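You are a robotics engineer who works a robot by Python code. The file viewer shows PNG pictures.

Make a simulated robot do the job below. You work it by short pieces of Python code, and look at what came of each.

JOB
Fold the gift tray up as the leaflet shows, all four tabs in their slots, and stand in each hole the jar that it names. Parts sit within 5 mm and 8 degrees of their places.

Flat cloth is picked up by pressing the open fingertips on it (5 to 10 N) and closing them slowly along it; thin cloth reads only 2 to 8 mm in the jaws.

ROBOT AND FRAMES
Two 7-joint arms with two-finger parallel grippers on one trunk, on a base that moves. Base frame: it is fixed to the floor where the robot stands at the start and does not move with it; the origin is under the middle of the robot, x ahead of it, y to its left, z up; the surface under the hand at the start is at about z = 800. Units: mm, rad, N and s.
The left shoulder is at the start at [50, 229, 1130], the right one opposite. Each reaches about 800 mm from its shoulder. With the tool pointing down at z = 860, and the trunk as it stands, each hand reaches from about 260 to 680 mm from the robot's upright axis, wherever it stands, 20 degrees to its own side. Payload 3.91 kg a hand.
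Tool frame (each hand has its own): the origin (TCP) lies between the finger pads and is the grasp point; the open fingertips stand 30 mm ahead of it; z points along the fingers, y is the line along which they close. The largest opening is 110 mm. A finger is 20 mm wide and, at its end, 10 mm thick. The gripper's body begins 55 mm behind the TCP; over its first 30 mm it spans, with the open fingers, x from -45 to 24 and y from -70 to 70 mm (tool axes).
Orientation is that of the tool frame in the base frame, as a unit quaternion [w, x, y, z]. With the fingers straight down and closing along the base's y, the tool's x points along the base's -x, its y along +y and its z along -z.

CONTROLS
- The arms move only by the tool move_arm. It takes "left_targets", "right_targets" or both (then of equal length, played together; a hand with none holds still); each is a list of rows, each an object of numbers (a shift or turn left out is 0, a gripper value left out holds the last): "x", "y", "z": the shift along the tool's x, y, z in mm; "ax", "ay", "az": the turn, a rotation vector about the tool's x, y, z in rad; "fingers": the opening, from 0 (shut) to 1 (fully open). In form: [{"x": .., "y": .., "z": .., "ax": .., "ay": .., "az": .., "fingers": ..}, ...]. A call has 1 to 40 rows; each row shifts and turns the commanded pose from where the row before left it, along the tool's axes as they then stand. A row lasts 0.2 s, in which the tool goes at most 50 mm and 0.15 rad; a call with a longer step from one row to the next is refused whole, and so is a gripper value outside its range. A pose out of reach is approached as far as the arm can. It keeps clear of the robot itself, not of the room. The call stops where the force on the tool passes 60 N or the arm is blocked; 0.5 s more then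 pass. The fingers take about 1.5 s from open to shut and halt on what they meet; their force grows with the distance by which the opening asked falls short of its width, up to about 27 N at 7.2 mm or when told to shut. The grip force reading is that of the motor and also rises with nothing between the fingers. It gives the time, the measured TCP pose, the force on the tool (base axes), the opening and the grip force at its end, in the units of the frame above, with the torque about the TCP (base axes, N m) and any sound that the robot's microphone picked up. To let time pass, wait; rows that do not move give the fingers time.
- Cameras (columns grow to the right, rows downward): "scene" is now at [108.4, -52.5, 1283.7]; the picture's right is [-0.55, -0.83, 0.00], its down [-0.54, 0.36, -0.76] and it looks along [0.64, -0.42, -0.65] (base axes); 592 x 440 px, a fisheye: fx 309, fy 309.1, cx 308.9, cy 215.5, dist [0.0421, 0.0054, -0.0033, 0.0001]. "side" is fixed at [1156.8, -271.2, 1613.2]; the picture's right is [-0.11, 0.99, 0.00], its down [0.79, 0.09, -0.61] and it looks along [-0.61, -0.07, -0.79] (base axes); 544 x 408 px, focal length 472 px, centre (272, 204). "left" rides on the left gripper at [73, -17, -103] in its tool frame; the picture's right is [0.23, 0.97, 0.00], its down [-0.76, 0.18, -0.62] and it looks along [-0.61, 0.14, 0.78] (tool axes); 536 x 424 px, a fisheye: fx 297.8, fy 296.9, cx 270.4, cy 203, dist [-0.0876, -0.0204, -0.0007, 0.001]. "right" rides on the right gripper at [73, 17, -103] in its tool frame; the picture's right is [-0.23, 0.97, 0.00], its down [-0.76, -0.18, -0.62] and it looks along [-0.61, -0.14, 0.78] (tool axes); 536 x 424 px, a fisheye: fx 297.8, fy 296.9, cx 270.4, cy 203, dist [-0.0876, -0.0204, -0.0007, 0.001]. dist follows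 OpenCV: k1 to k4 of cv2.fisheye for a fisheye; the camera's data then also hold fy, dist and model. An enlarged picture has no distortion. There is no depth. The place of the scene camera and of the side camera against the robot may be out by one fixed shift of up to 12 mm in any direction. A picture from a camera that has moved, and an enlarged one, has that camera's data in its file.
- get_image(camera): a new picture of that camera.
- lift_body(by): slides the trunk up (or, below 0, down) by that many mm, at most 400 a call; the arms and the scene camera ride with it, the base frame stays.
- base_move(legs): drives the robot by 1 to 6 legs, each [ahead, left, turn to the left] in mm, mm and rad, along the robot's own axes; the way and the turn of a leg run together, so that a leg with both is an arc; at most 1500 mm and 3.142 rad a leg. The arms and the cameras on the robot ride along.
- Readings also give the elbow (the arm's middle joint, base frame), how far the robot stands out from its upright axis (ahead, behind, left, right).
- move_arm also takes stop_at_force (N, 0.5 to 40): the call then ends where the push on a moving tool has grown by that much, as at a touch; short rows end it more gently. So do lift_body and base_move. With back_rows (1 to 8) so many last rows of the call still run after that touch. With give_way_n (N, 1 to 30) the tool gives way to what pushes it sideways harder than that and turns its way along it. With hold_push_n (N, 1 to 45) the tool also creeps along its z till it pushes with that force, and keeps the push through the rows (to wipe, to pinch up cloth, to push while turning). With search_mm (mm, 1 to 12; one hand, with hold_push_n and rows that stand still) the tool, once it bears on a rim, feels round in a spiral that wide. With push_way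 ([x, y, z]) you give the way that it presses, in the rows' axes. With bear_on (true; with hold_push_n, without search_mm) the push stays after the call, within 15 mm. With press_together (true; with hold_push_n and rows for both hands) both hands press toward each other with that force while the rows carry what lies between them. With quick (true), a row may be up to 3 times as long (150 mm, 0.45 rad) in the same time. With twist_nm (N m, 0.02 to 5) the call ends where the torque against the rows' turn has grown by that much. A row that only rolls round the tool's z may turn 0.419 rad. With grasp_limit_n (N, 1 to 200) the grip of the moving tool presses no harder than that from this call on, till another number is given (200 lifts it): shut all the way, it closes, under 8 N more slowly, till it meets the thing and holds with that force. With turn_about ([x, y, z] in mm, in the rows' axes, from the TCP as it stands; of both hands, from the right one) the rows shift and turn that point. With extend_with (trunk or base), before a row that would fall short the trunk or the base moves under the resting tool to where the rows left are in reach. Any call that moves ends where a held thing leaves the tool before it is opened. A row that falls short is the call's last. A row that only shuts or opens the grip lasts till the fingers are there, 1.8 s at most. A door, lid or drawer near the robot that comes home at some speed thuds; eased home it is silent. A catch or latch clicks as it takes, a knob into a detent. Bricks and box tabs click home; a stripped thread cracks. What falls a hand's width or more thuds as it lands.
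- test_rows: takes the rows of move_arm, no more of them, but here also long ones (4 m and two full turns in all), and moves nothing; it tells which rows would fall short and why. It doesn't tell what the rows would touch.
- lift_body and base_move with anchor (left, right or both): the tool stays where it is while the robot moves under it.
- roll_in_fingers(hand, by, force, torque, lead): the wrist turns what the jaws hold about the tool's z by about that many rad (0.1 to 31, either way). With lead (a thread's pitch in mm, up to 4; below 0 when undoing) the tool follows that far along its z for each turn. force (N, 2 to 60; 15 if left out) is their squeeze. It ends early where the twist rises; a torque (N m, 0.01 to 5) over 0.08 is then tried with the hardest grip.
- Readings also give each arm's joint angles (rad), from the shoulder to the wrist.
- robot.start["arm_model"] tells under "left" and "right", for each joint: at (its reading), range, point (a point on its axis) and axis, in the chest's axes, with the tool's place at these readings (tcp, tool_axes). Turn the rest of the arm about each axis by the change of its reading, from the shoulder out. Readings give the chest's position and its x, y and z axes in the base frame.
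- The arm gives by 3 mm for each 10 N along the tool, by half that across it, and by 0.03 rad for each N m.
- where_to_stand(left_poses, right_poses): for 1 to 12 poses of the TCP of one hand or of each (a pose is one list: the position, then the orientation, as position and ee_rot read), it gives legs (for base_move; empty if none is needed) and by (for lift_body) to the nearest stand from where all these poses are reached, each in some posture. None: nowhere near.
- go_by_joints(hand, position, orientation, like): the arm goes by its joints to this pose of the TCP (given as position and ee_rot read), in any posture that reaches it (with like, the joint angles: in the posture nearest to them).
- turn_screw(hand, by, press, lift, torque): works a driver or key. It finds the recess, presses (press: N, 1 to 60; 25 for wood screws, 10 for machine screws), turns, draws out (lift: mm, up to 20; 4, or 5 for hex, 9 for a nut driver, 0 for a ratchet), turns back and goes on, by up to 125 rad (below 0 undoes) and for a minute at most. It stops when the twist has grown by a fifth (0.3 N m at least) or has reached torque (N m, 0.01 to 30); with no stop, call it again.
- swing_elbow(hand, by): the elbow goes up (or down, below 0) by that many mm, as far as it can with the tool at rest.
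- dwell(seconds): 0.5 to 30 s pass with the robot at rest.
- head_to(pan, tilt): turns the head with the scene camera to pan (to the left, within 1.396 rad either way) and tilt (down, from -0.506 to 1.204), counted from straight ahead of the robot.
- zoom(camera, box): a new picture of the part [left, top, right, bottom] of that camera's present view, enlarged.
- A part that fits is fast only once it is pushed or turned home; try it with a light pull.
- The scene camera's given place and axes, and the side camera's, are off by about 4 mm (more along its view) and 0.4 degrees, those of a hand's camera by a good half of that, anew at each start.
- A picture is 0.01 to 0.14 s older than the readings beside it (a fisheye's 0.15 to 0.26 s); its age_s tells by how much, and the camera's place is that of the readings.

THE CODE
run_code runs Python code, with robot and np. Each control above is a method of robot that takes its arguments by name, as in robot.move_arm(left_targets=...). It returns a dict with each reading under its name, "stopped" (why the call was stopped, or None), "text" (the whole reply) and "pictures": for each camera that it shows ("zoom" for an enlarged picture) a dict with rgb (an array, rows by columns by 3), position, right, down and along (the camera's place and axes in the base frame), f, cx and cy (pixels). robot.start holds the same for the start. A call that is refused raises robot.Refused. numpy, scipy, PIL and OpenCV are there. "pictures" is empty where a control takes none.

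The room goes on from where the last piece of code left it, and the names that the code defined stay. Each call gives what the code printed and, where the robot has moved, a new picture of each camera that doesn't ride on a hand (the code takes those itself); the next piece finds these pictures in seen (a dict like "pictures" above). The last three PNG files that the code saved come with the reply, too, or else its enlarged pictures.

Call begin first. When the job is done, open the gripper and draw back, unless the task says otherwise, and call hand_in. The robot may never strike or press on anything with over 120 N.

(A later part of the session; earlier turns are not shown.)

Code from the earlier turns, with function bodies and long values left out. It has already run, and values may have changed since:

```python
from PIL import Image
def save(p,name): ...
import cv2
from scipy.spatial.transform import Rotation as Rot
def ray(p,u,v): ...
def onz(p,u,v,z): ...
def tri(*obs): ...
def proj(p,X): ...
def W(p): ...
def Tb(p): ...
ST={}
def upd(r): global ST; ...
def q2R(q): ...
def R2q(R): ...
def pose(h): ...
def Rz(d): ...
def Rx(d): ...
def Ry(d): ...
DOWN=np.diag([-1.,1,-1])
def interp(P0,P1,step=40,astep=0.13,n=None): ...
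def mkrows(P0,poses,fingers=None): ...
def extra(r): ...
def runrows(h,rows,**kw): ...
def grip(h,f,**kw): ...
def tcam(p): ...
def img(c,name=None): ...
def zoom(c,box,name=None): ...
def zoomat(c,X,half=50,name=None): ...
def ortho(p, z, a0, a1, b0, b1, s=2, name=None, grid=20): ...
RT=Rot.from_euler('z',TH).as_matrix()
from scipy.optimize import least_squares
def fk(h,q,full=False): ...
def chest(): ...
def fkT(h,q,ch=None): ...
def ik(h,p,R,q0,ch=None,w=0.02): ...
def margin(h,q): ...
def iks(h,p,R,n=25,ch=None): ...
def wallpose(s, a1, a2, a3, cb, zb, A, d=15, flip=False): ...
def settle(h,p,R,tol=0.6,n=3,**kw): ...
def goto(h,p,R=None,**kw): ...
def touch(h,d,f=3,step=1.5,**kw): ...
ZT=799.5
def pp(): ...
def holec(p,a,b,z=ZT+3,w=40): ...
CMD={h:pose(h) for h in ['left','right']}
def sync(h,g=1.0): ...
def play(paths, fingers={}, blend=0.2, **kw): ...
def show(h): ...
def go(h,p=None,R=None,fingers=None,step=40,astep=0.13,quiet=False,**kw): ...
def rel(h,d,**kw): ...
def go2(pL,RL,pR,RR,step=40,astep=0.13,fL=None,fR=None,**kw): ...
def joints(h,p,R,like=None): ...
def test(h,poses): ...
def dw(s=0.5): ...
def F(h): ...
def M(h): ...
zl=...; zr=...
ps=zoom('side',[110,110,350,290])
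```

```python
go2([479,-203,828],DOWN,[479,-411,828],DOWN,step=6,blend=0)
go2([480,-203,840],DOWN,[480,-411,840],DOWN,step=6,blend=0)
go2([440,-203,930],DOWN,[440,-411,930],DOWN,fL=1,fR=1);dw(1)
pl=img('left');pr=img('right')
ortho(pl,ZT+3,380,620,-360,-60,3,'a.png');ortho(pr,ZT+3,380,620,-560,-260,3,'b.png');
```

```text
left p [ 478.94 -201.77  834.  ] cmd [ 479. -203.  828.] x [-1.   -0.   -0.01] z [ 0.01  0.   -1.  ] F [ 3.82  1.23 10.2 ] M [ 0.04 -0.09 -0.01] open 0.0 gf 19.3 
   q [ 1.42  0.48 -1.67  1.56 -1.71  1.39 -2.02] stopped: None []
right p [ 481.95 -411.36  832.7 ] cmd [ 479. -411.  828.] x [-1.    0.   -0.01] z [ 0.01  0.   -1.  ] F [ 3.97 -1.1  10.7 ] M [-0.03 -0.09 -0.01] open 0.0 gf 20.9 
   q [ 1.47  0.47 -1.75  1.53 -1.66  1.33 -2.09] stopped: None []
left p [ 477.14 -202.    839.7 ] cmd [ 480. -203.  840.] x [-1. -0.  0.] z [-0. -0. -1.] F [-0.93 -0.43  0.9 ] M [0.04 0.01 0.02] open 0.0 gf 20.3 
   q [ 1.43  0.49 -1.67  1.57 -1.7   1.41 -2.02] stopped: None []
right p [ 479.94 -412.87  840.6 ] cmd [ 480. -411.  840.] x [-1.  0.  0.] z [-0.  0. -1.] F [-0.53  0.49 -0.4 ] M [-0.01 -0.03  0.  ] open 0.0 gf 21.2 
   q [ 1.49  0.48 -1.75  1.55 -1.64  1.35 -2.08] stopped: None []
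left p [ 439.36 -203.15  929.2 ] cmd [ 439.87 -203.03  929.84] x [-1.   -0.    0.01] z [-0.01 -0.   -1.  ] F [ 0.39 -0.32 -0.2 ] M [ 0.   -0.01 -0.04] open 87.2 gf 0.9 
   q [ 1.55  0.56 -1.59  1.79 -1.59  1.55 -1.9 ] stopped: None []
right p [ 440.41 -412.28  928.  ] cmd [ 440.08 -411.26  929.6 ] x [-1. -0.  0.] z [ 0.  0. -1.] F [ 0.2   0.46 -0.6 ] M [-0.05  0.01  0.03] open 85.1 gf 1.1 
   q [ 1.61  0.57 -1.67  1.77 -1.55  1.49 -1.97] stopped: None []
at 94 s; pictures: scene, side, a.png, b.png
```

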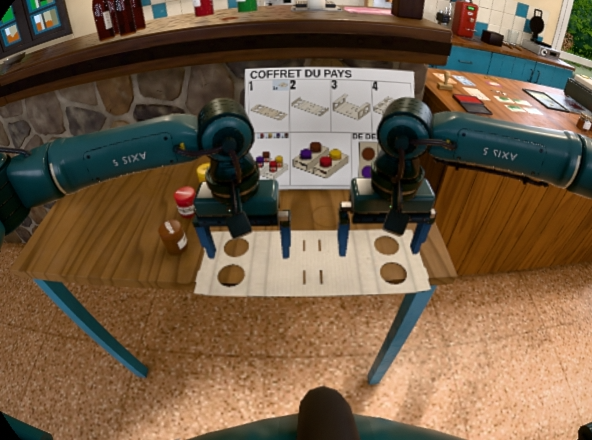

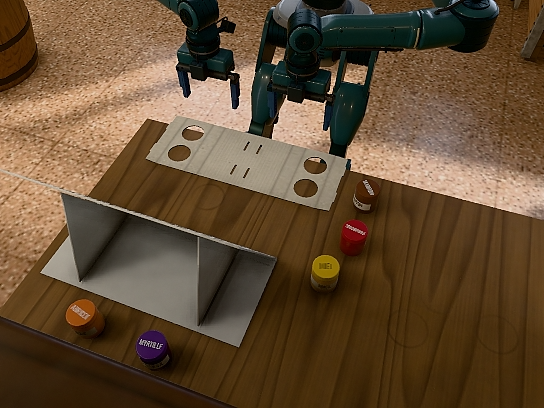

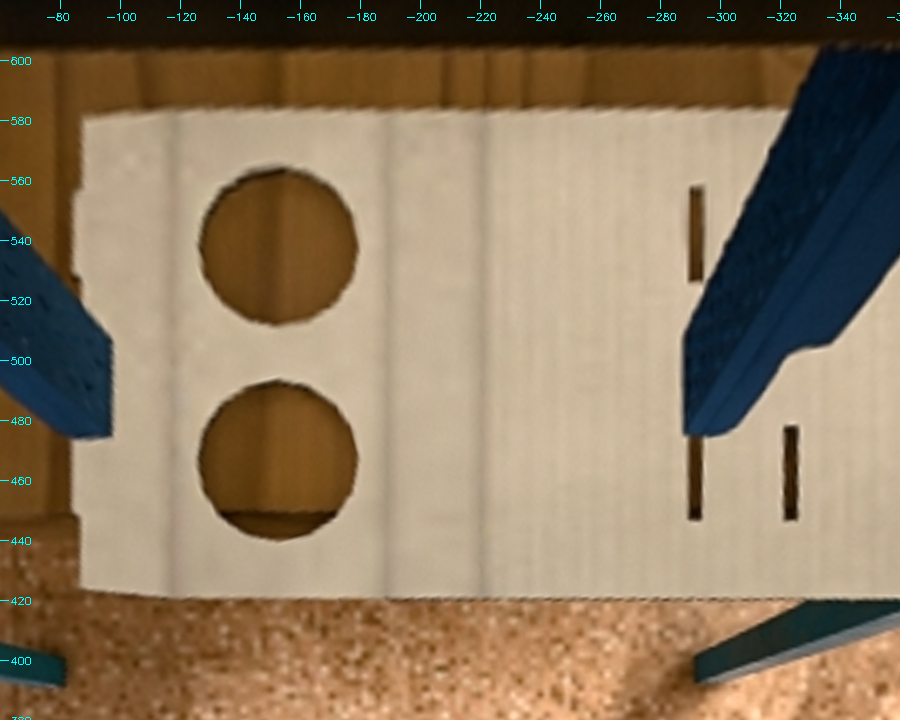

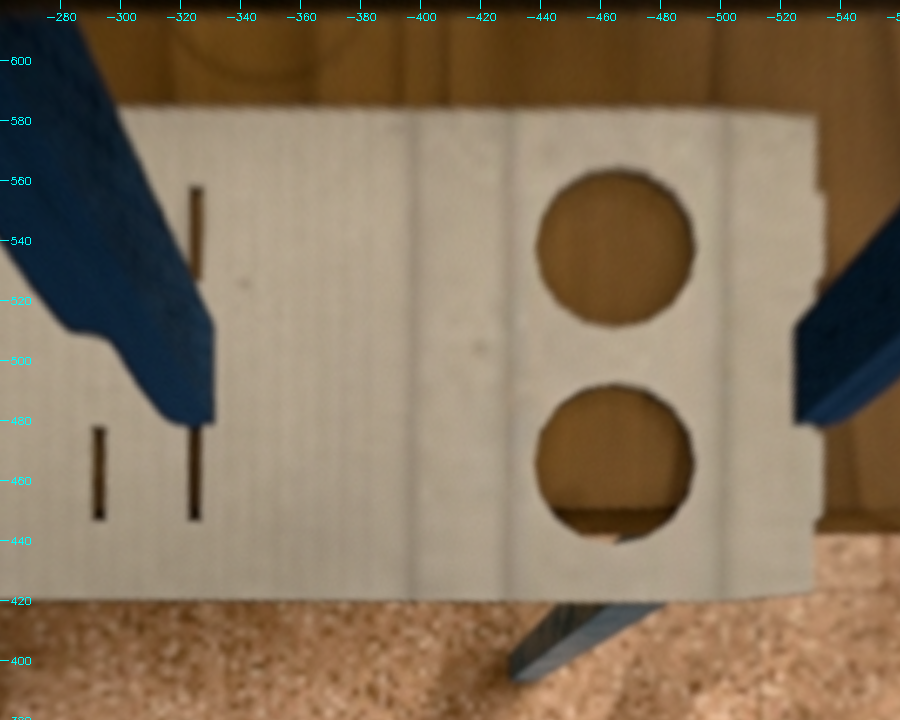

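```python
CB=-308.;ZB=ZT+1.5;AG=417.
HW,TW,BW=32.,71.7,87.7
def chain(h,s,q0,flip=False):
    q=np.array(q0,float)
    for ang in [(0,0,0),(45,0,0),(90,0,0),(90,45,0),(90,90,0),(90,90,45),(90,90,90)]:
        q,e=ik(h,*wallpose(s,*ang,CB,ZB,AG,flip=flip),q);print(ang,q,round(e,3),fkT(h,q)[2][3])
chain('left',1,[-0.2,0.5,-0.5,2.1,-1.15,-0.65,2.7])
print();chain('right',-1,[-0.2,0.5,-0.5,2.1,-1.15,-0.65,2.7])
```

```text
(0, 0, 0) [-0.46 -0.22  0.06  1.95 -1.    0.15  2.4 ] 0.001 [ -68.21 -130.16  850.42]
(45, 0, 0) [-0.46 -0.28  0.08  1.99 -1.32  0.17  1.89] 0.0 [ -67.62 -147.8   854.71]
(90, 0, 0) [-0.46 -0.37  0.11  2.   -1.46  0.24  1.17] 0.001 [ -64.07 -175.67  862.87]
(90, 45, 0) [-0.5  -0.38 -0.05  2.13 -2.23  0.14  1.08] 0.002 [ -71.86 -180.8   868.49]
(90, 90, 0) [-0.4  -0.1  -0.41  2.09 -1.35 -0.37 -0.49] 0.002 [ -54.59 -102.86  840.4 ]
(90, 90, 45) [-0.36 -0.16 -0.53  1.96 -1.59 -0.46 -1.11] 0.0 [ -41.5  -125.77  839.69]
(90, 90, 90) [-0.31 -0.18 -0.57  1.74 -1.89 -0.54 -1.57] 0.0 [ -27.39 -132.84  837.12]

(0, 0, 0) [-0.43 -0.11  0.03  1.93 -1.02  0.12  2.5 ] 0.001 [ -69.8  -488.57  842.1 ]
(45, 0, 0) [-0.43 -0.15  0.04  1.97 -1.35  0.12  2.02] 0.0 [ -70.25 -477.61  843.87]
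(90, 0, 0) [-0.43  0.02 -0.12  1.98 -1.76 -0.09  1.73] 0.0 [ -71.48 -526.93  840.42]
(90, 45, 0) [-0.46 -0.3  -0.04  2.12 -2.38  0.17  1.31] 0.0 [ -71.32 -430.1   856.36]
(90, 90, 0) [-0.48 -0.38 -0.19  2.1  -2.84  0.1   0.85] 0.008 [ -73.65 -403.5   868.06]
(90, 90, 45) [-0.47 -0.38 -0.34  1.98 -1.75 -0.12 -1.09] 0.009 [ -70.58 -400.8   868.03]
(90, 90, 90) [-0.39 -0.29 -0.44  1.77 -2.12 -0.33 -1.42] 0.0 [ -53.66 -426.91  851.01]
at 94 s; pictures: none, as the robot has not moved
```

```python
def ikfix(h,p,R,q0,j,val):
    def f(q):
        pp,RR,_=fkT(h,q);return np.r_[(pp-p)/100,Rot.from_matrix(RR.T@R).as_rotvec()*2,q[j]-val,0.001*(q-q0)]
    s=least_squares(f,q0);return s.x,np.linalg.norm(s.fun[:6])
for j3 in [-0.4,-0.8]:
    q=np.array([-0.2,0.5,j3,2.1,-1.15,-0.65,2.7])
    for ang in [(0,0,0),(45,0,0),(90,0,0),(90,45,0),(90,90,0),(90,90,45),(90,90,90)]:
        q,e=ikfix('left',*wallpose(1,*ang,CB,ZB,AG),q,2,j3);print(ang,q,round(e,3),fkT('left',q)[2][3])
```

```text
(0, 0, 0) [-0.36  0.38 -0.4   1.95 -1.57 -0.53  3.35] 0.0 [-32.07  42.3  851.91]
(45, 0, 0) [-0.36  0.37 -0.4   1.98 -1.51 -0.53  2.49] 0.0 [-32.83  40.05 851.26]
(90, 0, 0) [-0.36  0.33 -0.4   2.   -1.5  -0.51  1.65] 0.0 [-35.01  27.54 847.42]
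(90, 45, 0) [-0.36  0.19 -0.4   2.13 -1.27 -0.49  0.47] 0.0 [-40.59 -13.15 838.58]
(90, 90, 0) [-0.41 -0.11 -0.4   2.09 -1.34 -0.36 -0.5 ] 0.0 [ -55.67 -105.79  841.17]
(90, 90, 45) [-0.46 -0.36 -0.4   1.96 -1.83 -0.23 -1.02] 0.0 [ -63.6  -181.8   865.23]
(90, 90, 90) [-0.42 -0.39 -0.4   1.74 -2.34 -0.33 -1.28] 0.0 [ -51.82 -189.15  863.74]
(0, 0, 0) [-0.11  0.69 -0.8   1.95 -1.36 -0.92  3.41] 0.0 [ 40.72 119.76 882.95]
(45, 0, 0) [-0.11  0.69 -0.8   1.98 -1.33 -0.92  2.58] 0.0 [ 41.91 119.95 883.05]
(90, 0, 0) [-0.1   0.66 -0.8   2.   -1.32 -0.92  1.75] 0.0 [ 41.56 112.03 877.26]
(90, 45, 0) [-0.08  0.59 -0.8   2.13 -1.19 -0.95  0.72] 0.0 [ 47.42  92.93 864.67]
(90, 90, 0) [-0.09  0.36 -0.8   2.09 -1.24 -0.92 -0.24] 0.0 [ 39.95  29.17 835.66]
(90, 90, 45) [-0.12  0.14 -0.8   1.96 -1.38 -0.85 -1.06] 0.0 [ 26.93 -38.37 822.34]
(90, 90, 90) [-0.13  0.03 -0.8   1.74 -1.59 -0.82 -1.65] 0.0 [ 22.43 -71.66 821.38]
at 94 s; pictures: none, as the robot has not moved
```

```python
go2([370,-60,1000],DOWN,[370,-560,1000],DOWN,fL=0.25,fR=0.25)
P=wallpose(1,0,0,0,CB,ZB,AG,flip=True)
joints('left',[380,-60,930],P[1],like=[-0.1,0.6,-0.7,2.1,-1.3,-0.8,0.25])
print(Tb(ST['left_elbow']))
```

```text
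left p [ 369.96  -61.43 1000.2 ] cmd [ 369.99  -60.29 1000.04] x [-1. -0.  0.] z [-0.   -0.01 -1.  ] F [ 0.26 -0.25  0.4 ] M [-0.02  0.01 -0.01] open 27.4 gf 0.0 
   q [ 1.71  1.08 -1.51  2.14 -1.41  1.69 -2.05] stopped: None []
right p [ 370.28 -559.21 1001.4 ] cmd [ 370.06 -559.84 1000.28] x [-1. -0.  0.] z [-0.  0. -1.] F [ 0.14 -0.17  0.4 ] M [-0.    0.01 -0.03] open 27.4 gf 0.2 
   q [ 1.81  1.1  -1.63  2.1  -1.4   1.65 -2.17] stopped: None []
left p [379.1  -60.06 931.4 ] cmd [380. -60. 930.] x [-0.  1. -0.] z [ 1.  0. -0.] F [-0.61 -0.46  0.4 ] M [ 0.02 -0.05 -0.01] open 27.4 gf 0.0 
   q [-0.    1.15 -0.9   2.45 -1.02 -1.19  0.15] stopped: None []
[ 69.22 209.86 989.6 ]
at 100 s; pictures: scene, side
```

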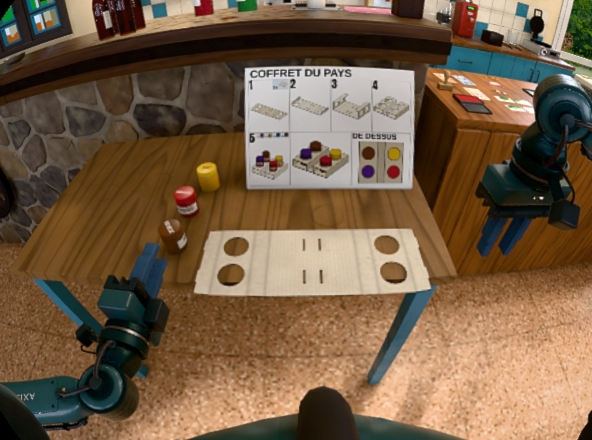

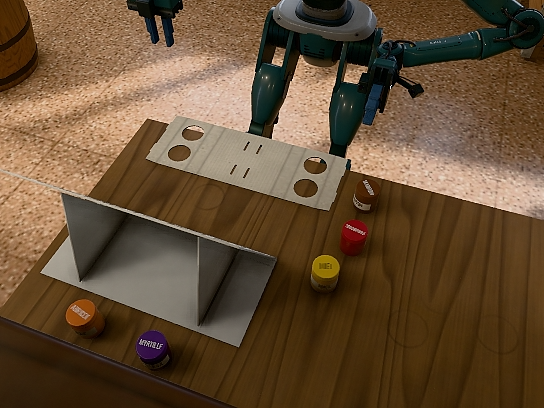

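```python
HOLD={'right':Rz(90)@DOWN,'left':Rz(-90)@DOWN}
grip('right',0)
joints('right',[400,-500,1000],HOLD['right'],like=[1.7,0.9,-1.65,2.0,1.7,-1.6,-0.5])
def press(h,a,b,z0=ZT+33,f=15,R=None):
    R=HOLD[h] if R is None else R
    go(h,[a,b,z0+50],R,quiet=True);go(h,[a,b,z0+20],R,quiet=True,blend=0.4);go(h,[a,b,z0+5],R,quiet=True,step=8,blend=0.3)
    z=z0+1
    for it in range(12):
        play({h:[(np.array([a,b,z]),R)]},blend=0);dw();fz=F(h)[2]
        if fz>f-2:break
        z-=min(3,max(1,(f-fz)/3.3))
    show(h)
press('right',505,CB-40)
P=wallpose(1,0,0,0,CB,ZB,375,flip=True)
go('left',P[0]+[0,0,40],P[1]);go('left',*P)
print(test('left',[wallpose(1,0,0,0,CB,ZB,AG,flip=True)]+[wallpose(1,t,0,0,CB,ZB,AG,flip=True) for t in range(10,140,10)]))
pl=img('left','a.png');zoomat('scene',P[0]+[40,0,0],45,'b.png');
```

```text
right p [ 399.27 -501.34 1000.  ] cmd [ 400. -500. 1000.] x [-0. -1.  0.] z [ 0. -0. -1.] F [-0.49 -0.12 -0.8 ] M [ 0.01 -0.03 -0.01] open 0.2 gf 21.5 
   q [ 1.72  0.88 -1.55  1.99  1.71 -1.66 -0.48] stopped: None []
right p [ 505.99 -348.71  833.1 ] cmd [ 505.   -348.    823.74] x [-0. -1. -0.] z [ 0.  0. -1.] F [-1.83 -3.94 16.5 ] M [-0.14  0.07  0.07] open 0.2 gf 20.9 
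   q [ 1.44  0.26 -1.71  1.29  1.49 -1.37 -0.53] stopped: None []
left p [ 376.97 -103.04  840.1 ] cmd [ 375.39 -101.89  840.82] x [-0.  1. -0.] z [1. 0. 0.] F [ 1.26 -0.11  0.4 ] M [-0.01  0.01  0.  ] open 27.4 gf 0.1 
   q [-0.03  0.87 -1.01  2.17 -1.26 -1.15  0.2 ] stopped: None []
left p [ 374.44 -101.91  799.8 ] cmd [ 374.89 -101.66  800.76] x [ 0.  1. -0.] z [ 1. -0.  0.] F [-0.47 -0.63  0.2 ] M [0.01 0.   0.01] open 27.4 gf 0.1 
   q [-0.02  0.83 -1.06  2.03 -1.35 -1.15  0.32] stopped: None []
every row is in reach
at 117 s; pictures: scene, side, a.png, b.png
```

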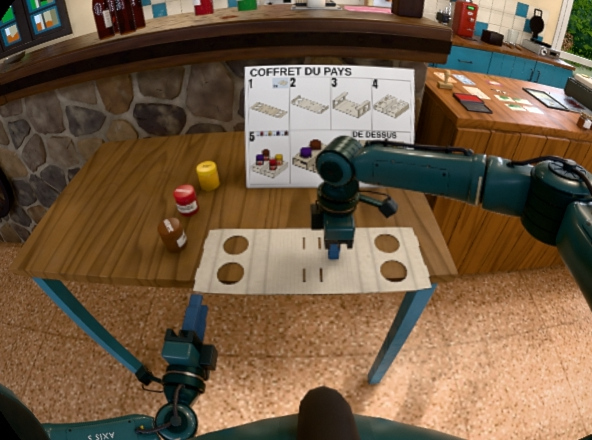

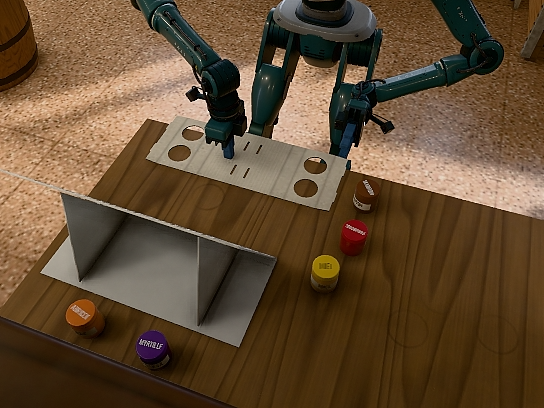

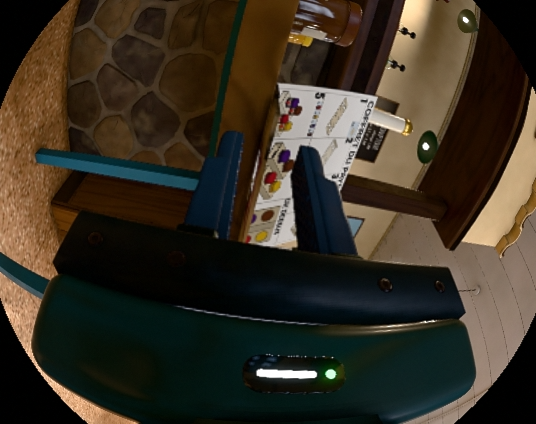

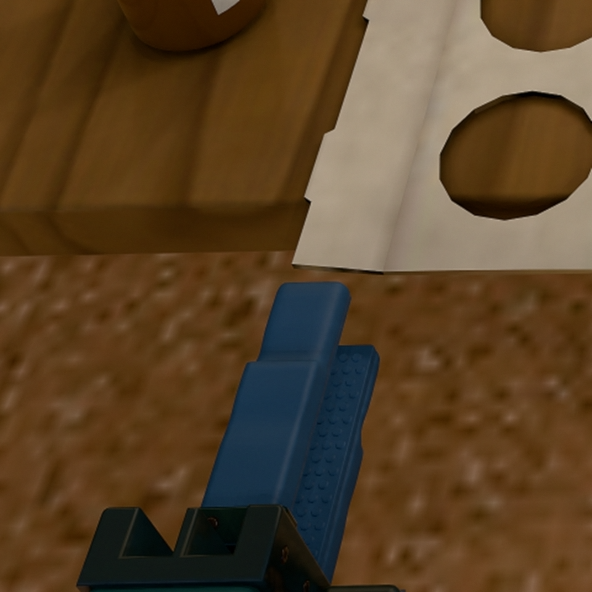

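```python
P=wallpose(1,0,0,0,CB,ZB,AG,flip=True)
go('left',*P,step=5,stop_at_force=4)
pl=zoom('left',[170,90,370,260],'a.png');pz=zoomat('scene',P[0]+[20,-10,0],35,'b.png');
pz2=zoomat('side',P[0]+[20,-10,0],35,'c.png');
```

```text
left p [ 414.86 -102.79  801.8 ] cmd [ 416.57 -101.84  801.16] x [-0.  1. -0.] z [1. 0. 0.] F [-0.1  -0.85  0.1 ] M [ 0.   -0.02  0.  ] open 27.4 gf 0.0 
   q [ 0.06  0.79 -1.02  1.97 -1.27 -1.07  0.3 ] stopped: None []
at 120 s; pictures: scene, side, a.png, b.png, c.png
```

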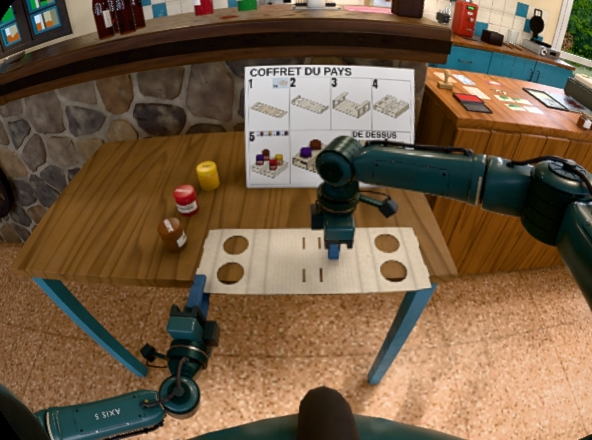

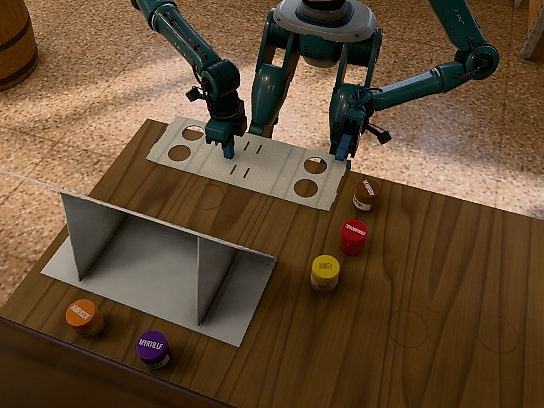

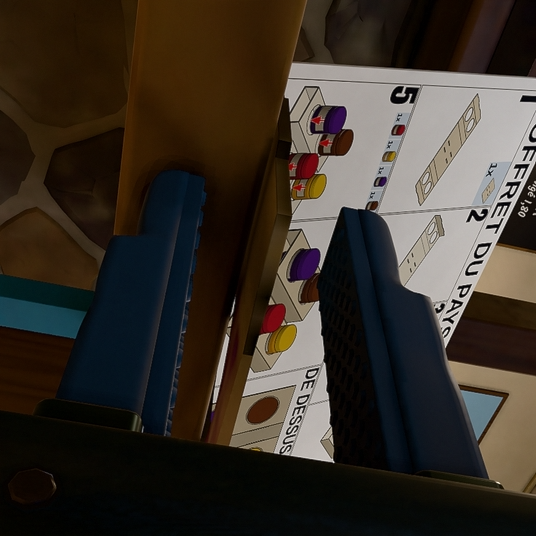

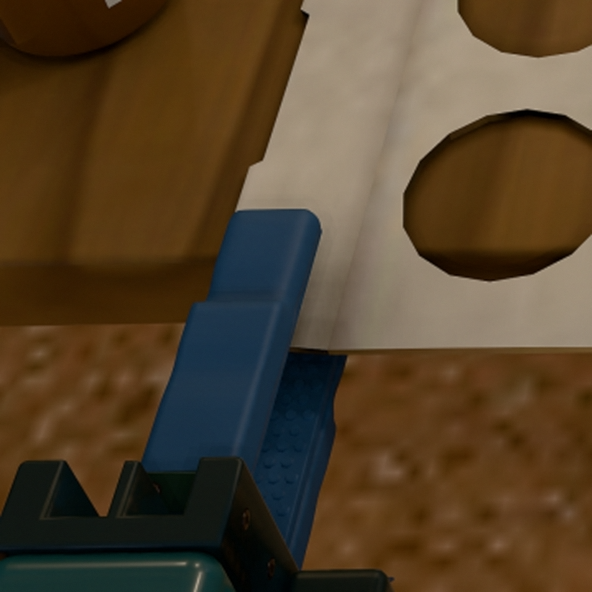

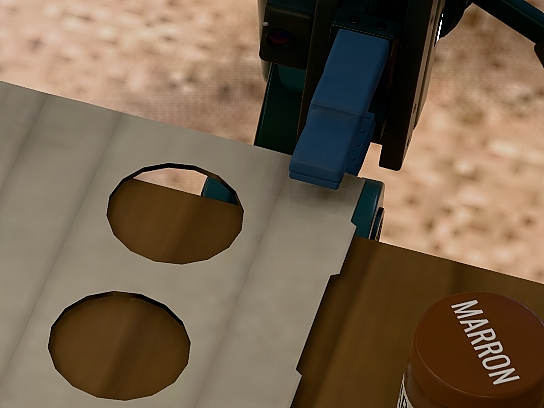

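```python
grip('left',0);dw();show('left')
pz=zoomat('scene',P[0]+[20,-10,0],35,'b.png');
ortho(pz,ZT+3,400,500,-170,-70,7,'a.png',grid=10)
ortho(pz,ZT+13,400,500,-170,-70,7,'c.png',grid=10);
```

```text
left p [ 415.1  -102.94  801.5 ] cmd [ 416.57 -101.84  801.16] x [-0.  1. -0.] z [1. 0. 0.] F [-0.17  0.27  0.  ] M [0.   0.07 0.01] open 2.0 gf 27.0 
   q [ 0.06  0.79 -1.02  1.97 -1.27 -1.07  0.3 ] stopped: None []
at 122 s; pictures: scene, side, b.png, a.png, c.png
```

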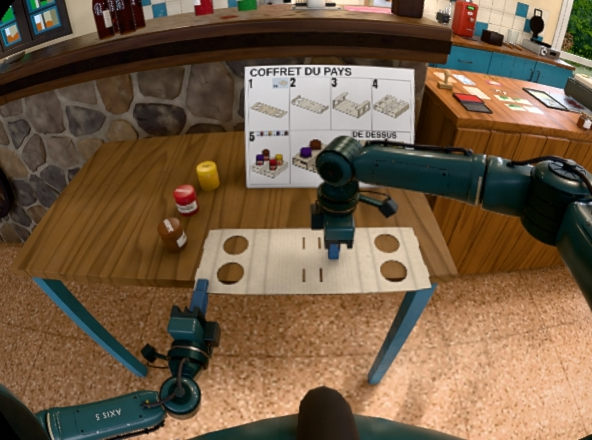

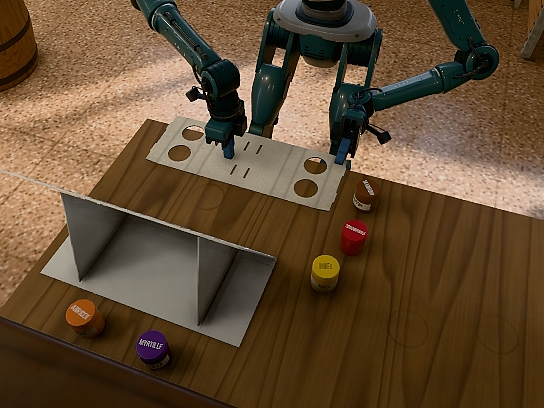

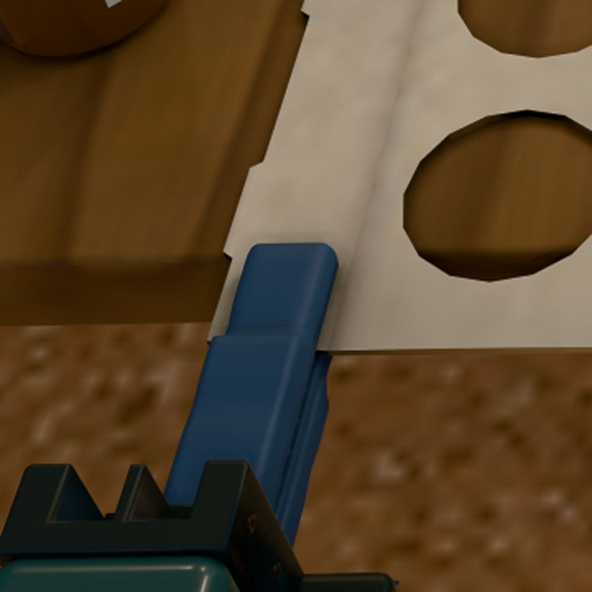

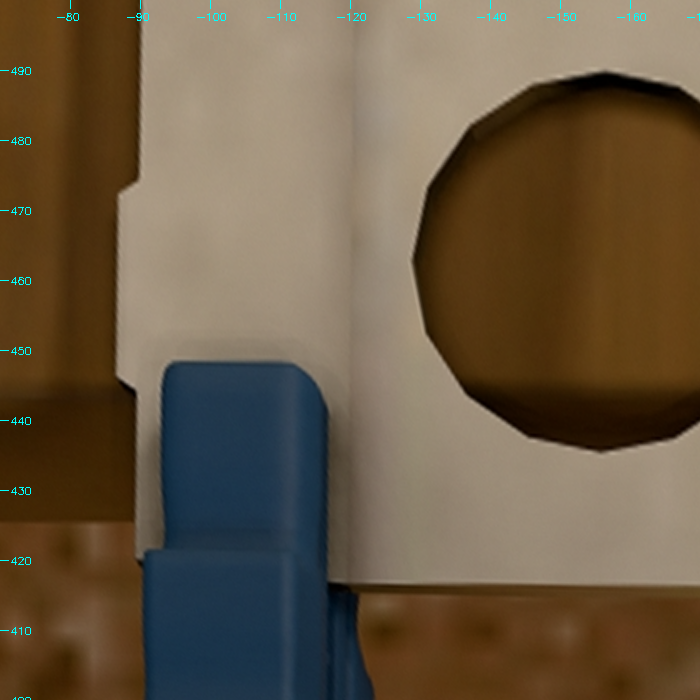

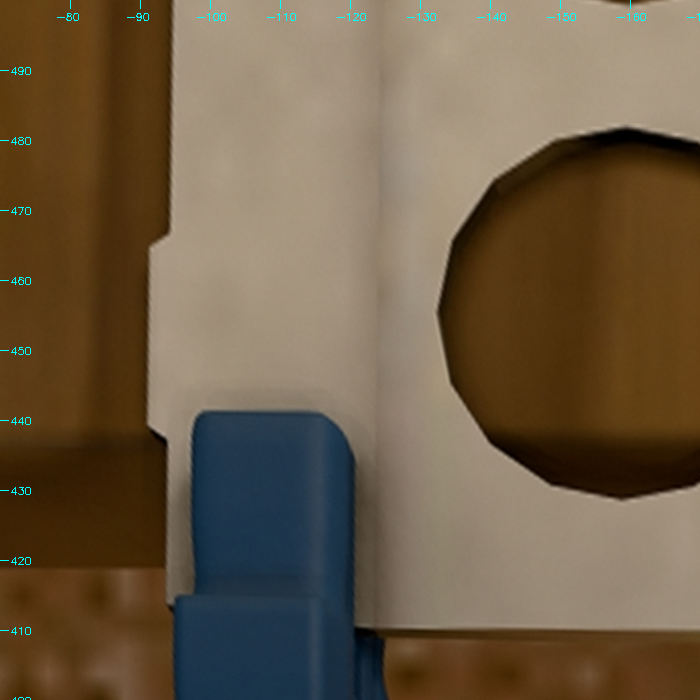

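```python
CBH={'left':-307.0,'right':-308.0};SG={'left':1,'right':-1}
def wp(h,a1,a2,a3,d,flip,A=None,dz=0,db=0):
    p,R=wallpose(SG[h],a1,a2,a3,CBH[h],ZB,AG if A is None else A,d=d,flip=flip);return p+[0,db,dz],R
def oth(h): return 'right' if h=='left' else 'left'
def fold(h,a_from,a_to,d,flip,chunk=15,deg=3,fmax=12,log=True,dz=0,db=0):
    a_from=np.array(a_from,float);a_to=np.array(a_to,float)
    tot=np.abs(a_to-a_from).sum();n=max(1,int(np.ceil(tot/chunk)));m=max(1,int(np.ceil(tot/n/deg)))
    for i in range(n):
        A=[a_from+(a_to-a_from)*(i*m+j+1)/(n*m) for j in range(m)]
        Ps=[wp(h,*a,d,flip,dz=dz,db=db) for a in A];Ps+= [Ps[-1]]*3
        r=play({h:Ps},blend=0)
        if log: print(A[-1],'err',pose(h)[0]-CMD[h][0],'F',F(h),'M',M(h),'hold',F(oth(h)),'op',ST[h+'_opening'],r['stopped'] or '',extra(r) or '')
        if r['stopped'] or np.linalg.norm(F(h))>fmax: print('HALT');return A[-1]
    return a_to
grip('left',0.12)
go('left',*wp('left',0,0,0,21,True),step=3,blend=0)
grip('left',0);dw();show('left')
fold('left',(0,0,0),(90,0,0),21,True)
zoomat('scene',[450,-130,810],50,'a.png');zoomat('side',[480,-130,810],50,'b.png');
```

```text
left p [416.39 -94.2  801.4 ] cmd [417.  -94.6 801. ] x [0. 1. 0.] z [ 1. -0.  0.] F [ 0.46  0.21 -0.8 ] M [ 0.02  0.   -0.02] open 12.7 gf 0.1 
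   q [ 0.05  0.81 -1.01  1.96 -1.27 -1.07  0.33] stopped: None []
left p [416.62 -93.84 801.9 ] cmd [417.  -94.6 801. ] x [-0.  1.  0.] z [1. 0. 0.] F [1.66 0.81 3.9 ] M [-0.02  0.03  0.02] open 1.7 gf 27.3 
   q [ 0.05  0.81 -1.01  1.97 -1.27 -1.07  0.32] stopped: None []
[15.  0.  0.] err [-0.44  0.85  0.16] F [0.77 2.35 1.6 ] M [-0.11 -0.03  0.03] hold [-0.95 -3.31 17.  ] op 1.7  
[30.  0.  0.] err [-1.16  0.82 -0.4 ] F [-2.37  3.03  3.  ] M [-0.14 -0.   -0.08] hold [-0.02 -4.22 15.7 ] op 1.7  
[45.  0.  0.] err [ 0.67 -0.03  0.45] F [0.7  2.64 1.1 ] M [-0.12 -0.18  0.04] hold [-0.73 -2.95 16.4 ] op 1.7  
[60.  0.  0.] err [-1.03  1.54  0.61] F [-0.    2.57  1.8 ] M [-0.08 -0.18  0.  ] hold [ 0.14 -3.15 16.5 ] op 1.7  
[75.  0.  0.] err [-0.5   0.98  0.02] F [-1.3   4.11  2.8 ] M [-0.06 -0.17 -0.03] hold [ 0.38 -3.3  17.1 ] op 1.7  
[90.  0.  0.] err [-0.34  1.    0.6 ] F [-2.47  3.42  1.2 ] M [-0.05 -0.25 -0.06] hold [-0.54 -2.91 15.9 ] op 1.7
at 135 s; pictures: scene, side, a.png, b.png
```

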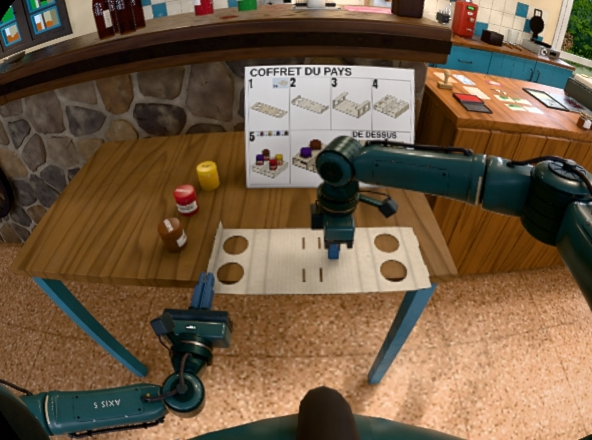

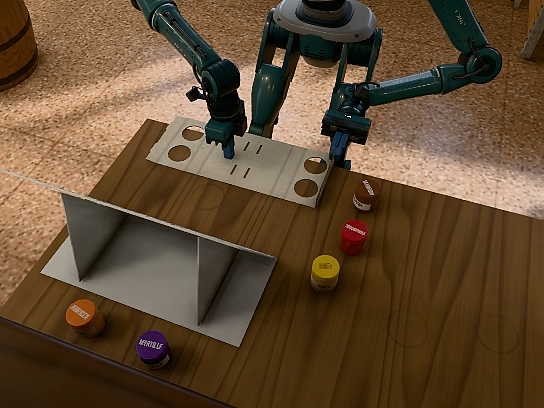

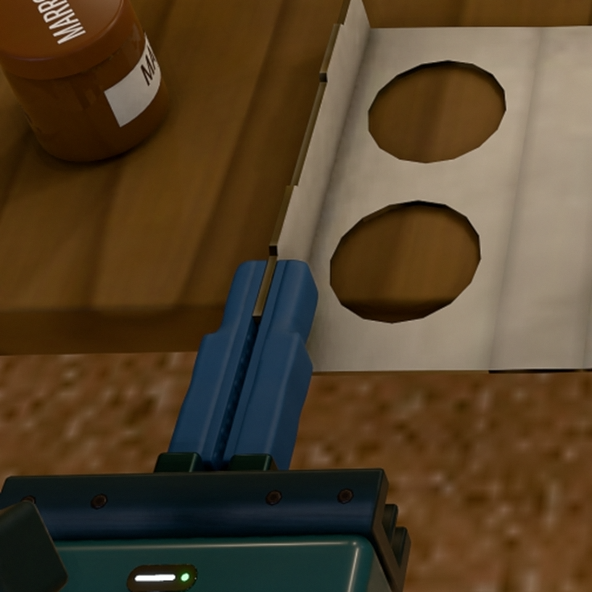

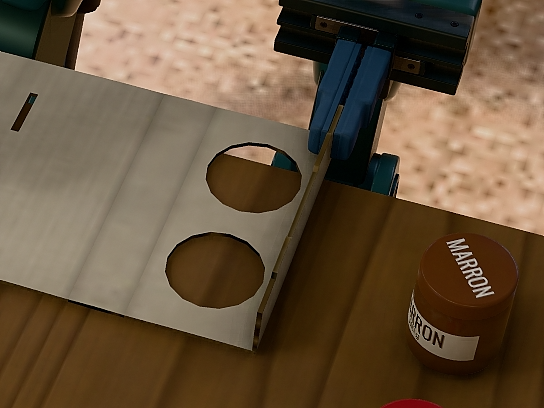

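```python
def profile(p,a,b0,b1,z0,z1,s=5,name=None,grid=10):
    Z,B=np.meshgrid(np.arange(z1,z0,-1/s),np.arange(b1,b0,-1/s),indexing='ij')
    uv=proj(p,np.stack([np.full(Z.size,a),B.ravel(),Z.ravel()],1)).astype(np.float32)
    im=np.ascontiguousarray(cv2.remap(p['rgb'],uv[:,0].reshape(Z.shape),uv[:,1].reshape(Z.shape),cv2.INTER_CUBIC))
    for z in range(int(np.ceil(z0/grid))*grid,int(z1),grid):
        y=int((z1-z)*s);cv2.line(im,(0,y),(8,y),(0,255,255),1);cv2.putText(im,str(z),(10,y+4),0,0.35,(0,255,255),1)
    for b in range(int(np.ceil(b0/grid))*grid,int(b1),grid):
        x=int((b1-b)*s);cv2.line(im,(x,0),(x,8),(0,255,255),1);cv2.putText(im,str(b),(x-14,20),0,0.35,(0,255,255),1)
    if name: Image.fromarray(im).save(name)
    return im
grip('left',0.4);dw(2)
rel('left',[-40,0,0],step=10)
pl=zoomat('left',[425,-112,815],70,'a.png')
profile(pl,422,-160,-70,780,860,7,'b.png')
zoomat('scene',[450,-130,810],50,'c.png');
```

```text
left p [ 374.91 -115.47  823.  ] cmd [ 376.58 -115.57  822.2 ] x [-0. -0.  1.] z [ 1.  0. -0.] F [-0.22  0.05 -0.6 ] M [-0.    0.05  0.02] open 43.7 gf 0.0 
   q [ 0.12  0.86 -1.22  2.11 -1.25 -1.26 -1.32] stopped: None []
at 139 s; pictures: scene, side, a.png, b.png, c.png
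```

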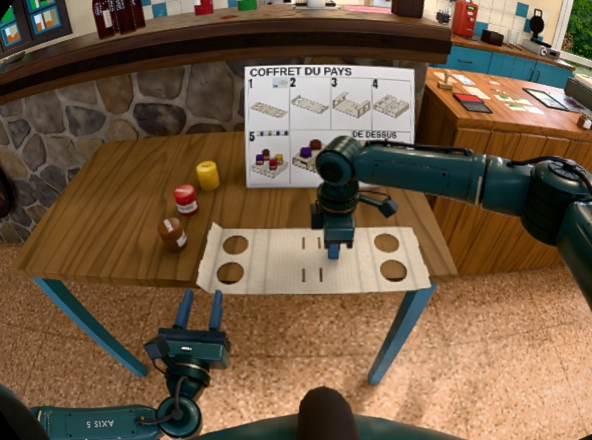

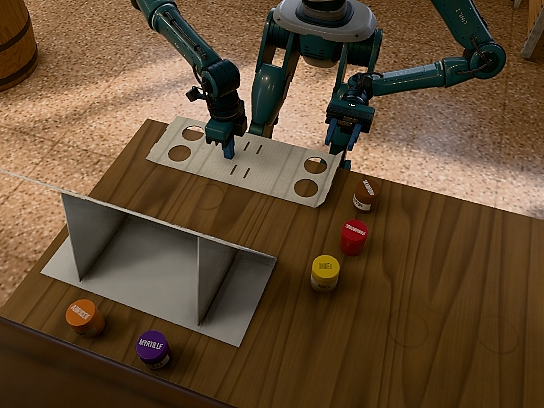

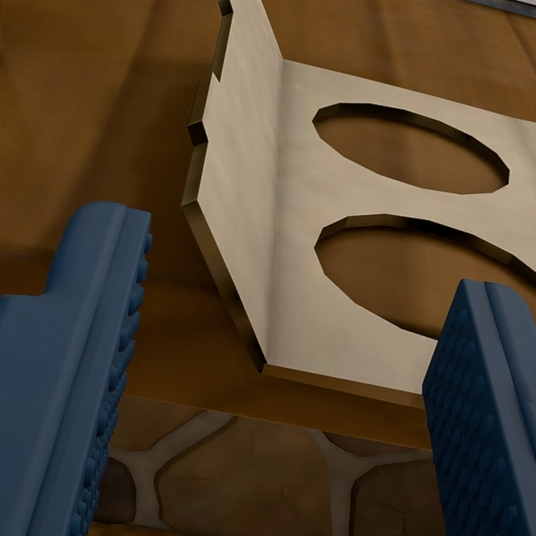

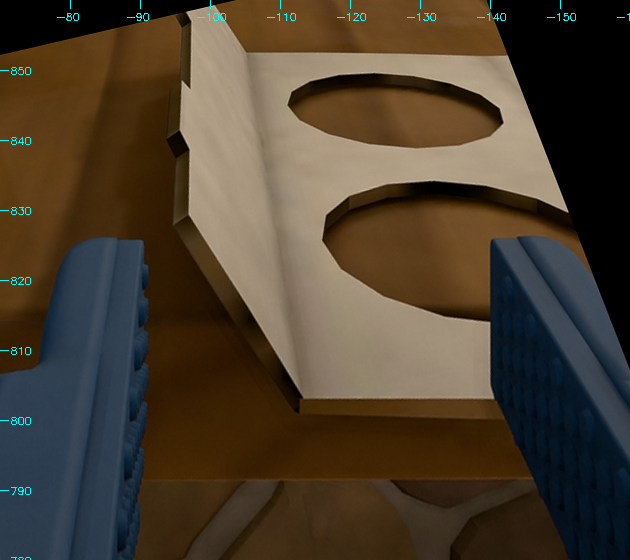

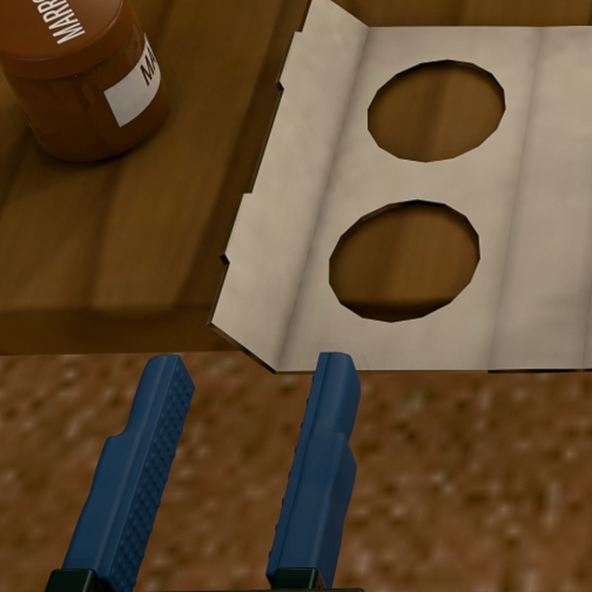

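```python
CBH['left']=-306.4
go('left',*wp('left',55,0,0,22,True,A=377),fingers=0.18)
go('left',*wp('left',55,0,0,22,True),step=5,stop_at_force=4)
grip('left',0);dw();show('left')
fold('left',(55,0,0),(122,0,0),22,True,chunk=12)
zoomat('scene',[450,-130,810],50,'c.png');
fold('left',(122,0,0),(88,0,0),22,True,chunk=12)
grip('left',0.3);dw(2)
rel('left',[-40,0,0],step=10)
pl=zoomat('left',[425,-112,815],70,'a.png')
profile(pl,422,-160,-70,780,860,7,'b.png');
```

```text
left p [ 377.84 -101.09  820.7 ] cmd [ 377.17 -102.12  819.36] x [0.   0.58 0.82] z [ 1.  0. -0.] F [0.27 0.17 0.  ] M [-0.01 -0.01 -0.02] open 19.7 gf 0.0 
   q [ 0.08  0.89 -1.17  2.11 -1.26 -1.22 -0.67] stopped: None []
left p [ 418.3  -103.41  818.1 ] cmd [ 417.26 -102.59  818.84] x [0.   0.58 0.82] z [ 1. -0. -0.] F [ 0.02  1.65 -0.4 ] M [0.   0.   0.01] open 19.7 gf 0.0 
   q [ 0.16  0.85 -1.12  2.03 -1.19 -1.14 -0.68] stopped: None []
left p [ 418.66 -103.63  817.8 ] cmd [ 417.26 -102.59  818.84] x [-0.    0.58  0.82] z [ 1. -0.  0.] F [-0.14  0.17  0.  ] M [-0.01 -0.03 -0.05] open 2.0 gf 26.8 
   q [ 0.16  0.85 -1.12  2.02 -1.19 -1.14 -0.68] stopped: None []
[66.17  0.    0.  ] err [ 0.75  0.72 -0.02] F [ 1.88 -0.99 -0.1 ] M [-0.05  0.03 -0.02] hold [ 0.12 -2.64 16.2 ] op 2.0  
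[77.33  0.    0.  ] err [ 1.07  0.44 -0.36] F [ 1.88 -0.99  0.  ] M [-0.1   0.08 -0.03] hold [-0.44 -2.88 14.7 ] op 2.0  
[88.5  0.   0. ] err [1.33 1.46 1.01] F [1.99 2.84 1.5 ] M [-0.03  0.12 -0.02] hold [-0.37 -3.17 16.7 ] op 2.0  
[99.67  0.    0.  ] err [ 0.03  1.3  -0.49] F [-0.39  5.46  0.9 ] M [0.02 0.11 0.01] hold [-0.56 -2.81 16.4 ] op 2.0  
[110.83   0.     0.  ] err [-1.13  1.25  1.34] F [-2.6   4.83  2.1 ] M [-0.    0.06 -0.01] hold [ 0.34 -2.7  15.6 ] op 2.0  
[122.   0.   0.] err [-0.25  3.13  0.74] F [-0.34  4.85  1.5 ] M [-0.02  0.05 -0.1 ] hold [-0.24 -2.42 16.1 ] op 2.0  
[110.67   0.     0.  ] err [-0.14  0.5   0.32] F [-0.81  6.39  0.1 ] M [ 0.06 -0.04 -0.08] hold [ 0.06 -4.1  15.9 ] op 2.0  
[99.33  0.    0.  ] err [ 0.01  2.1  -0.41] F [0.23 3.76 1.  ] M [ 0.02  0.   -0.04] hold [-0.24 -2.01 16.8 ] op 2.0  
[88.  0.  0.] err [-0.08  0.72  0.71] F [-0.75  3.11 -0.1 ] M [ 0.04  0.01 -0.03] hold [-0.26 -4.07 16.4 ] op 2.0  
left p [ 376.68 -112.99  823.4 ] cmd [ 376.94 -113.98  823.07] x [-0.    0.04  1.  ] z [1. 0. 0.] F [ 1.17  0.69 -0.6 ] M [0.   0.   0.02] open 33.3 gf 0.2 
   q [ 0.15  0.87 -1.25  2.11 -1.24 -1.28 -1.27] stopped: None []
at 161 s; pictures: scene, side, c.png, a.png, b.png
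```

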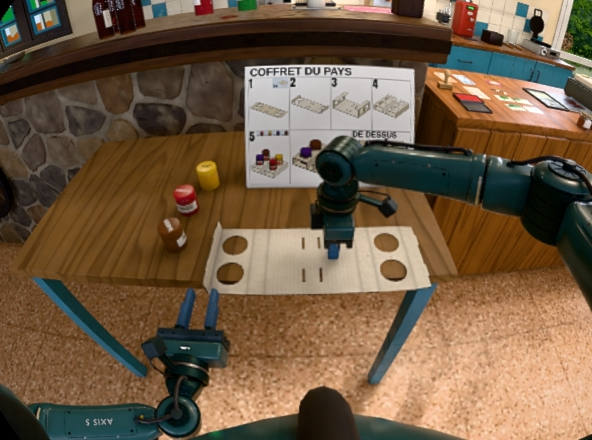

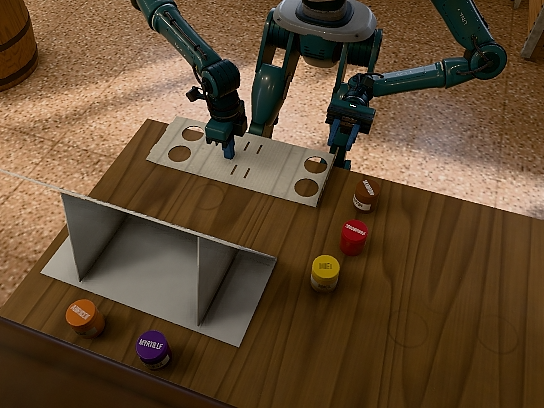

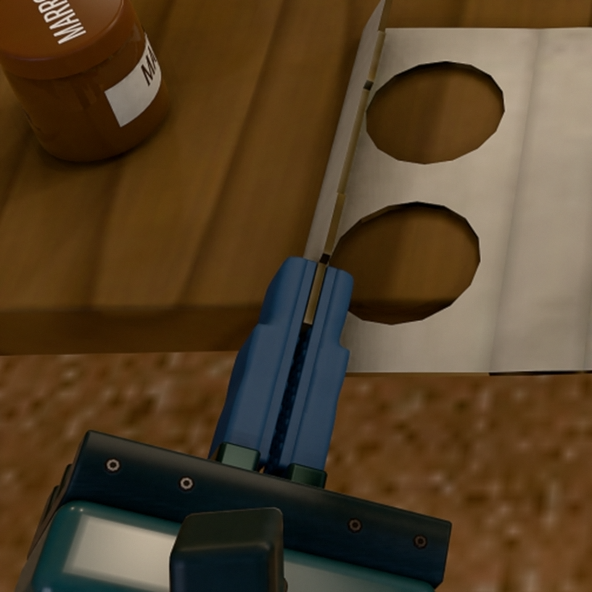

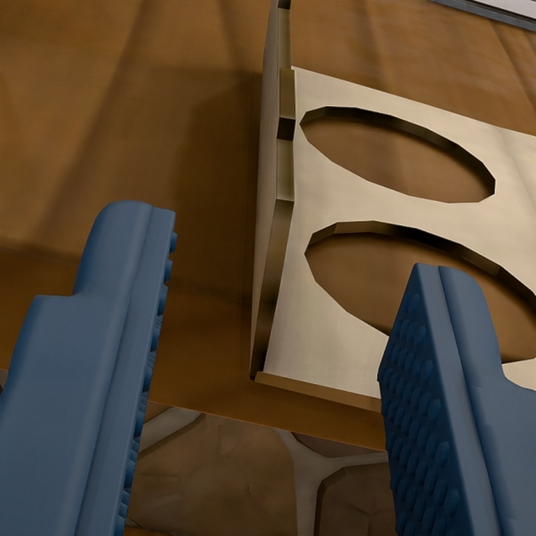

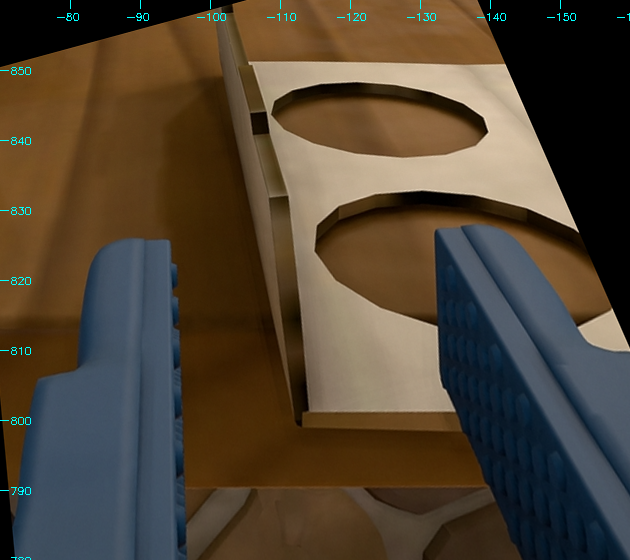

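```python
def unhold(h):
    rel(h,[0,0,15],step=5,blend=0,quiet=True);rel(h,[0,0,45],step=20,blend=0.4,quiet=True)
    go(h,[CMD[h][0][0],CMD[h][0][1],1000],quiet=True,blend=0.4)
    go(h,[385,-307+SG[h]*230,1000],blend=0.4)
def tolevel(h,R,j7):
    joints(h,[385,-307+SG[h]*240,930],R,like=[-0.05,0.9,-0.9,2.3,-1.15,-1.1,j7])
def tohold(h):
    go(h,[375,CMD[h][0][1],CMD[h][0][2]],quiet=True)
    go(h,[385,-307+SG[h]*240,930],fingers=0,quiet=True)
    joints(h,[400,-307+SG[h]*200,1000],HOLD[h],like=[1.7,0.9,-1.65,2.0,1.7,-1.6,-0.5])
unhold('right')
go('left',[375,-100,900],quiet=True)
tohold('left')
tolevel('right',wp('right',0,0,0,21,True)[1],0.2)
```

```text
right p [ 383.09 -538.04 1003.4 ] cmd [ 384.23 -537.41 1001.36] x [ 0. -1. -0.] z [-0.  0. -1.] F [ 0.32 -0.03 -0.2 ] M [ 0.03 -0.    0.01] open 0.2 gf 21.0 
   q [ 1.71  1.02 -1.51  2.05  1.72 -1.7  -0.55] stopped: None []
left p [ 400.68 -107.12  999.4 ] cmd [ 400. -107. 1000.] x [-0.  1.  0.] z [ 0.  0. -1.] F [-0.27 -0.58 -0.4 ] M [ 0.   -0.01 -0.02] open 0.1 gf 20.6 
   q [ 1.71  0.9  -1.52  2.02  1.72 -1.67 -0.41] stopped: None []
right p [ 384.84 -547.49  931.1 ] cmd [ 385. -547.  930.] x [-0. -1.  0.] z [ 1.   -0.   -0.01] F [-0.03 -0.32 -0.2 ] M [-0.04 -0.04  0.  ] open 0.2 gf 20.9 
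   q [ 0.04  1.17 -0.87  2.43 -0.95 -1.11  0.16] stopped: None []
at 177 s; pictures: scene, side
```

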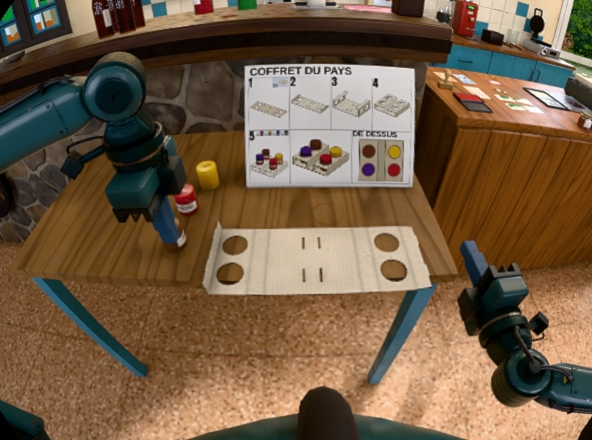

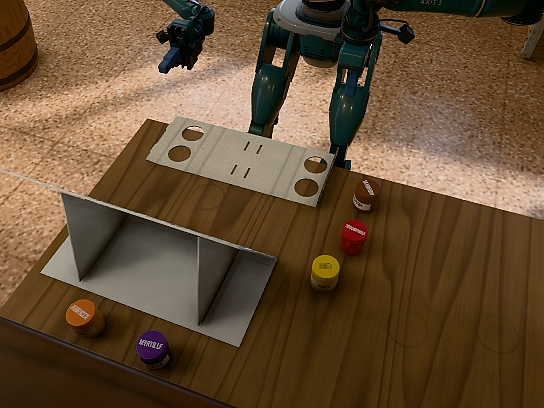

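```python
go('left',[470,-230,960],quiet=True)
press('left',505,CB+40)
def sideview(name='a.png',z=ZT+3,a0=400,a1=620,b0=-560,b1=-60,s=2):
    p=zoom('side',[130,95,370,275]);p['position']=p['position']+np.array([9.5,-1.3,0])
    ortho(p,z,a0,a1,b0,b1,s,name);return p
ps=sideview('a.png',s=2)
p=zoomat('side',[500,-460,802],50);p['position']=p['position']+np.array([9.5,-1.3,0]);ortho(p,ZT+3,405,600,-550,-380,4,'b.png',grid=10);
go('right',*wp('right',0,0,0,22,True,A=375,dz=40),fingers=0.22,quiet=True);go('right',*wp('right',0,0,0,22,True,A=375),blend=0.4)
```

```text
left p [ 506.28 -268.53  832.5 ] cmd [ 505.   -268.    824.77] x [-0.  1. -0.] z [ 0. -0. -1.] F [-4.02  0.89 14.7 ] M [ 0.08  0.1  -0.02] open 0.1 gf 20.4 
   q [ 1.42  0.25 -1.7   1.29  1.48 -1.37 -0.48] stopped: None []
right p [ 378.05 -521.76  801.9 ] cmd [ 376.22 -521.55  801.36] x [-0. -1. -0.] z [ 1. -0.  0.] F [-0.07  0.29 -0.2 ] M [ 0.02  0.01 -0.02] open 23.9 gf 0.0 
   q [-0.02  0.89 -1.02  2.01 -1.35 -1.07  0.39] stopped: None []
at 188 s; pictures: scene, side, a.png, b.png
```

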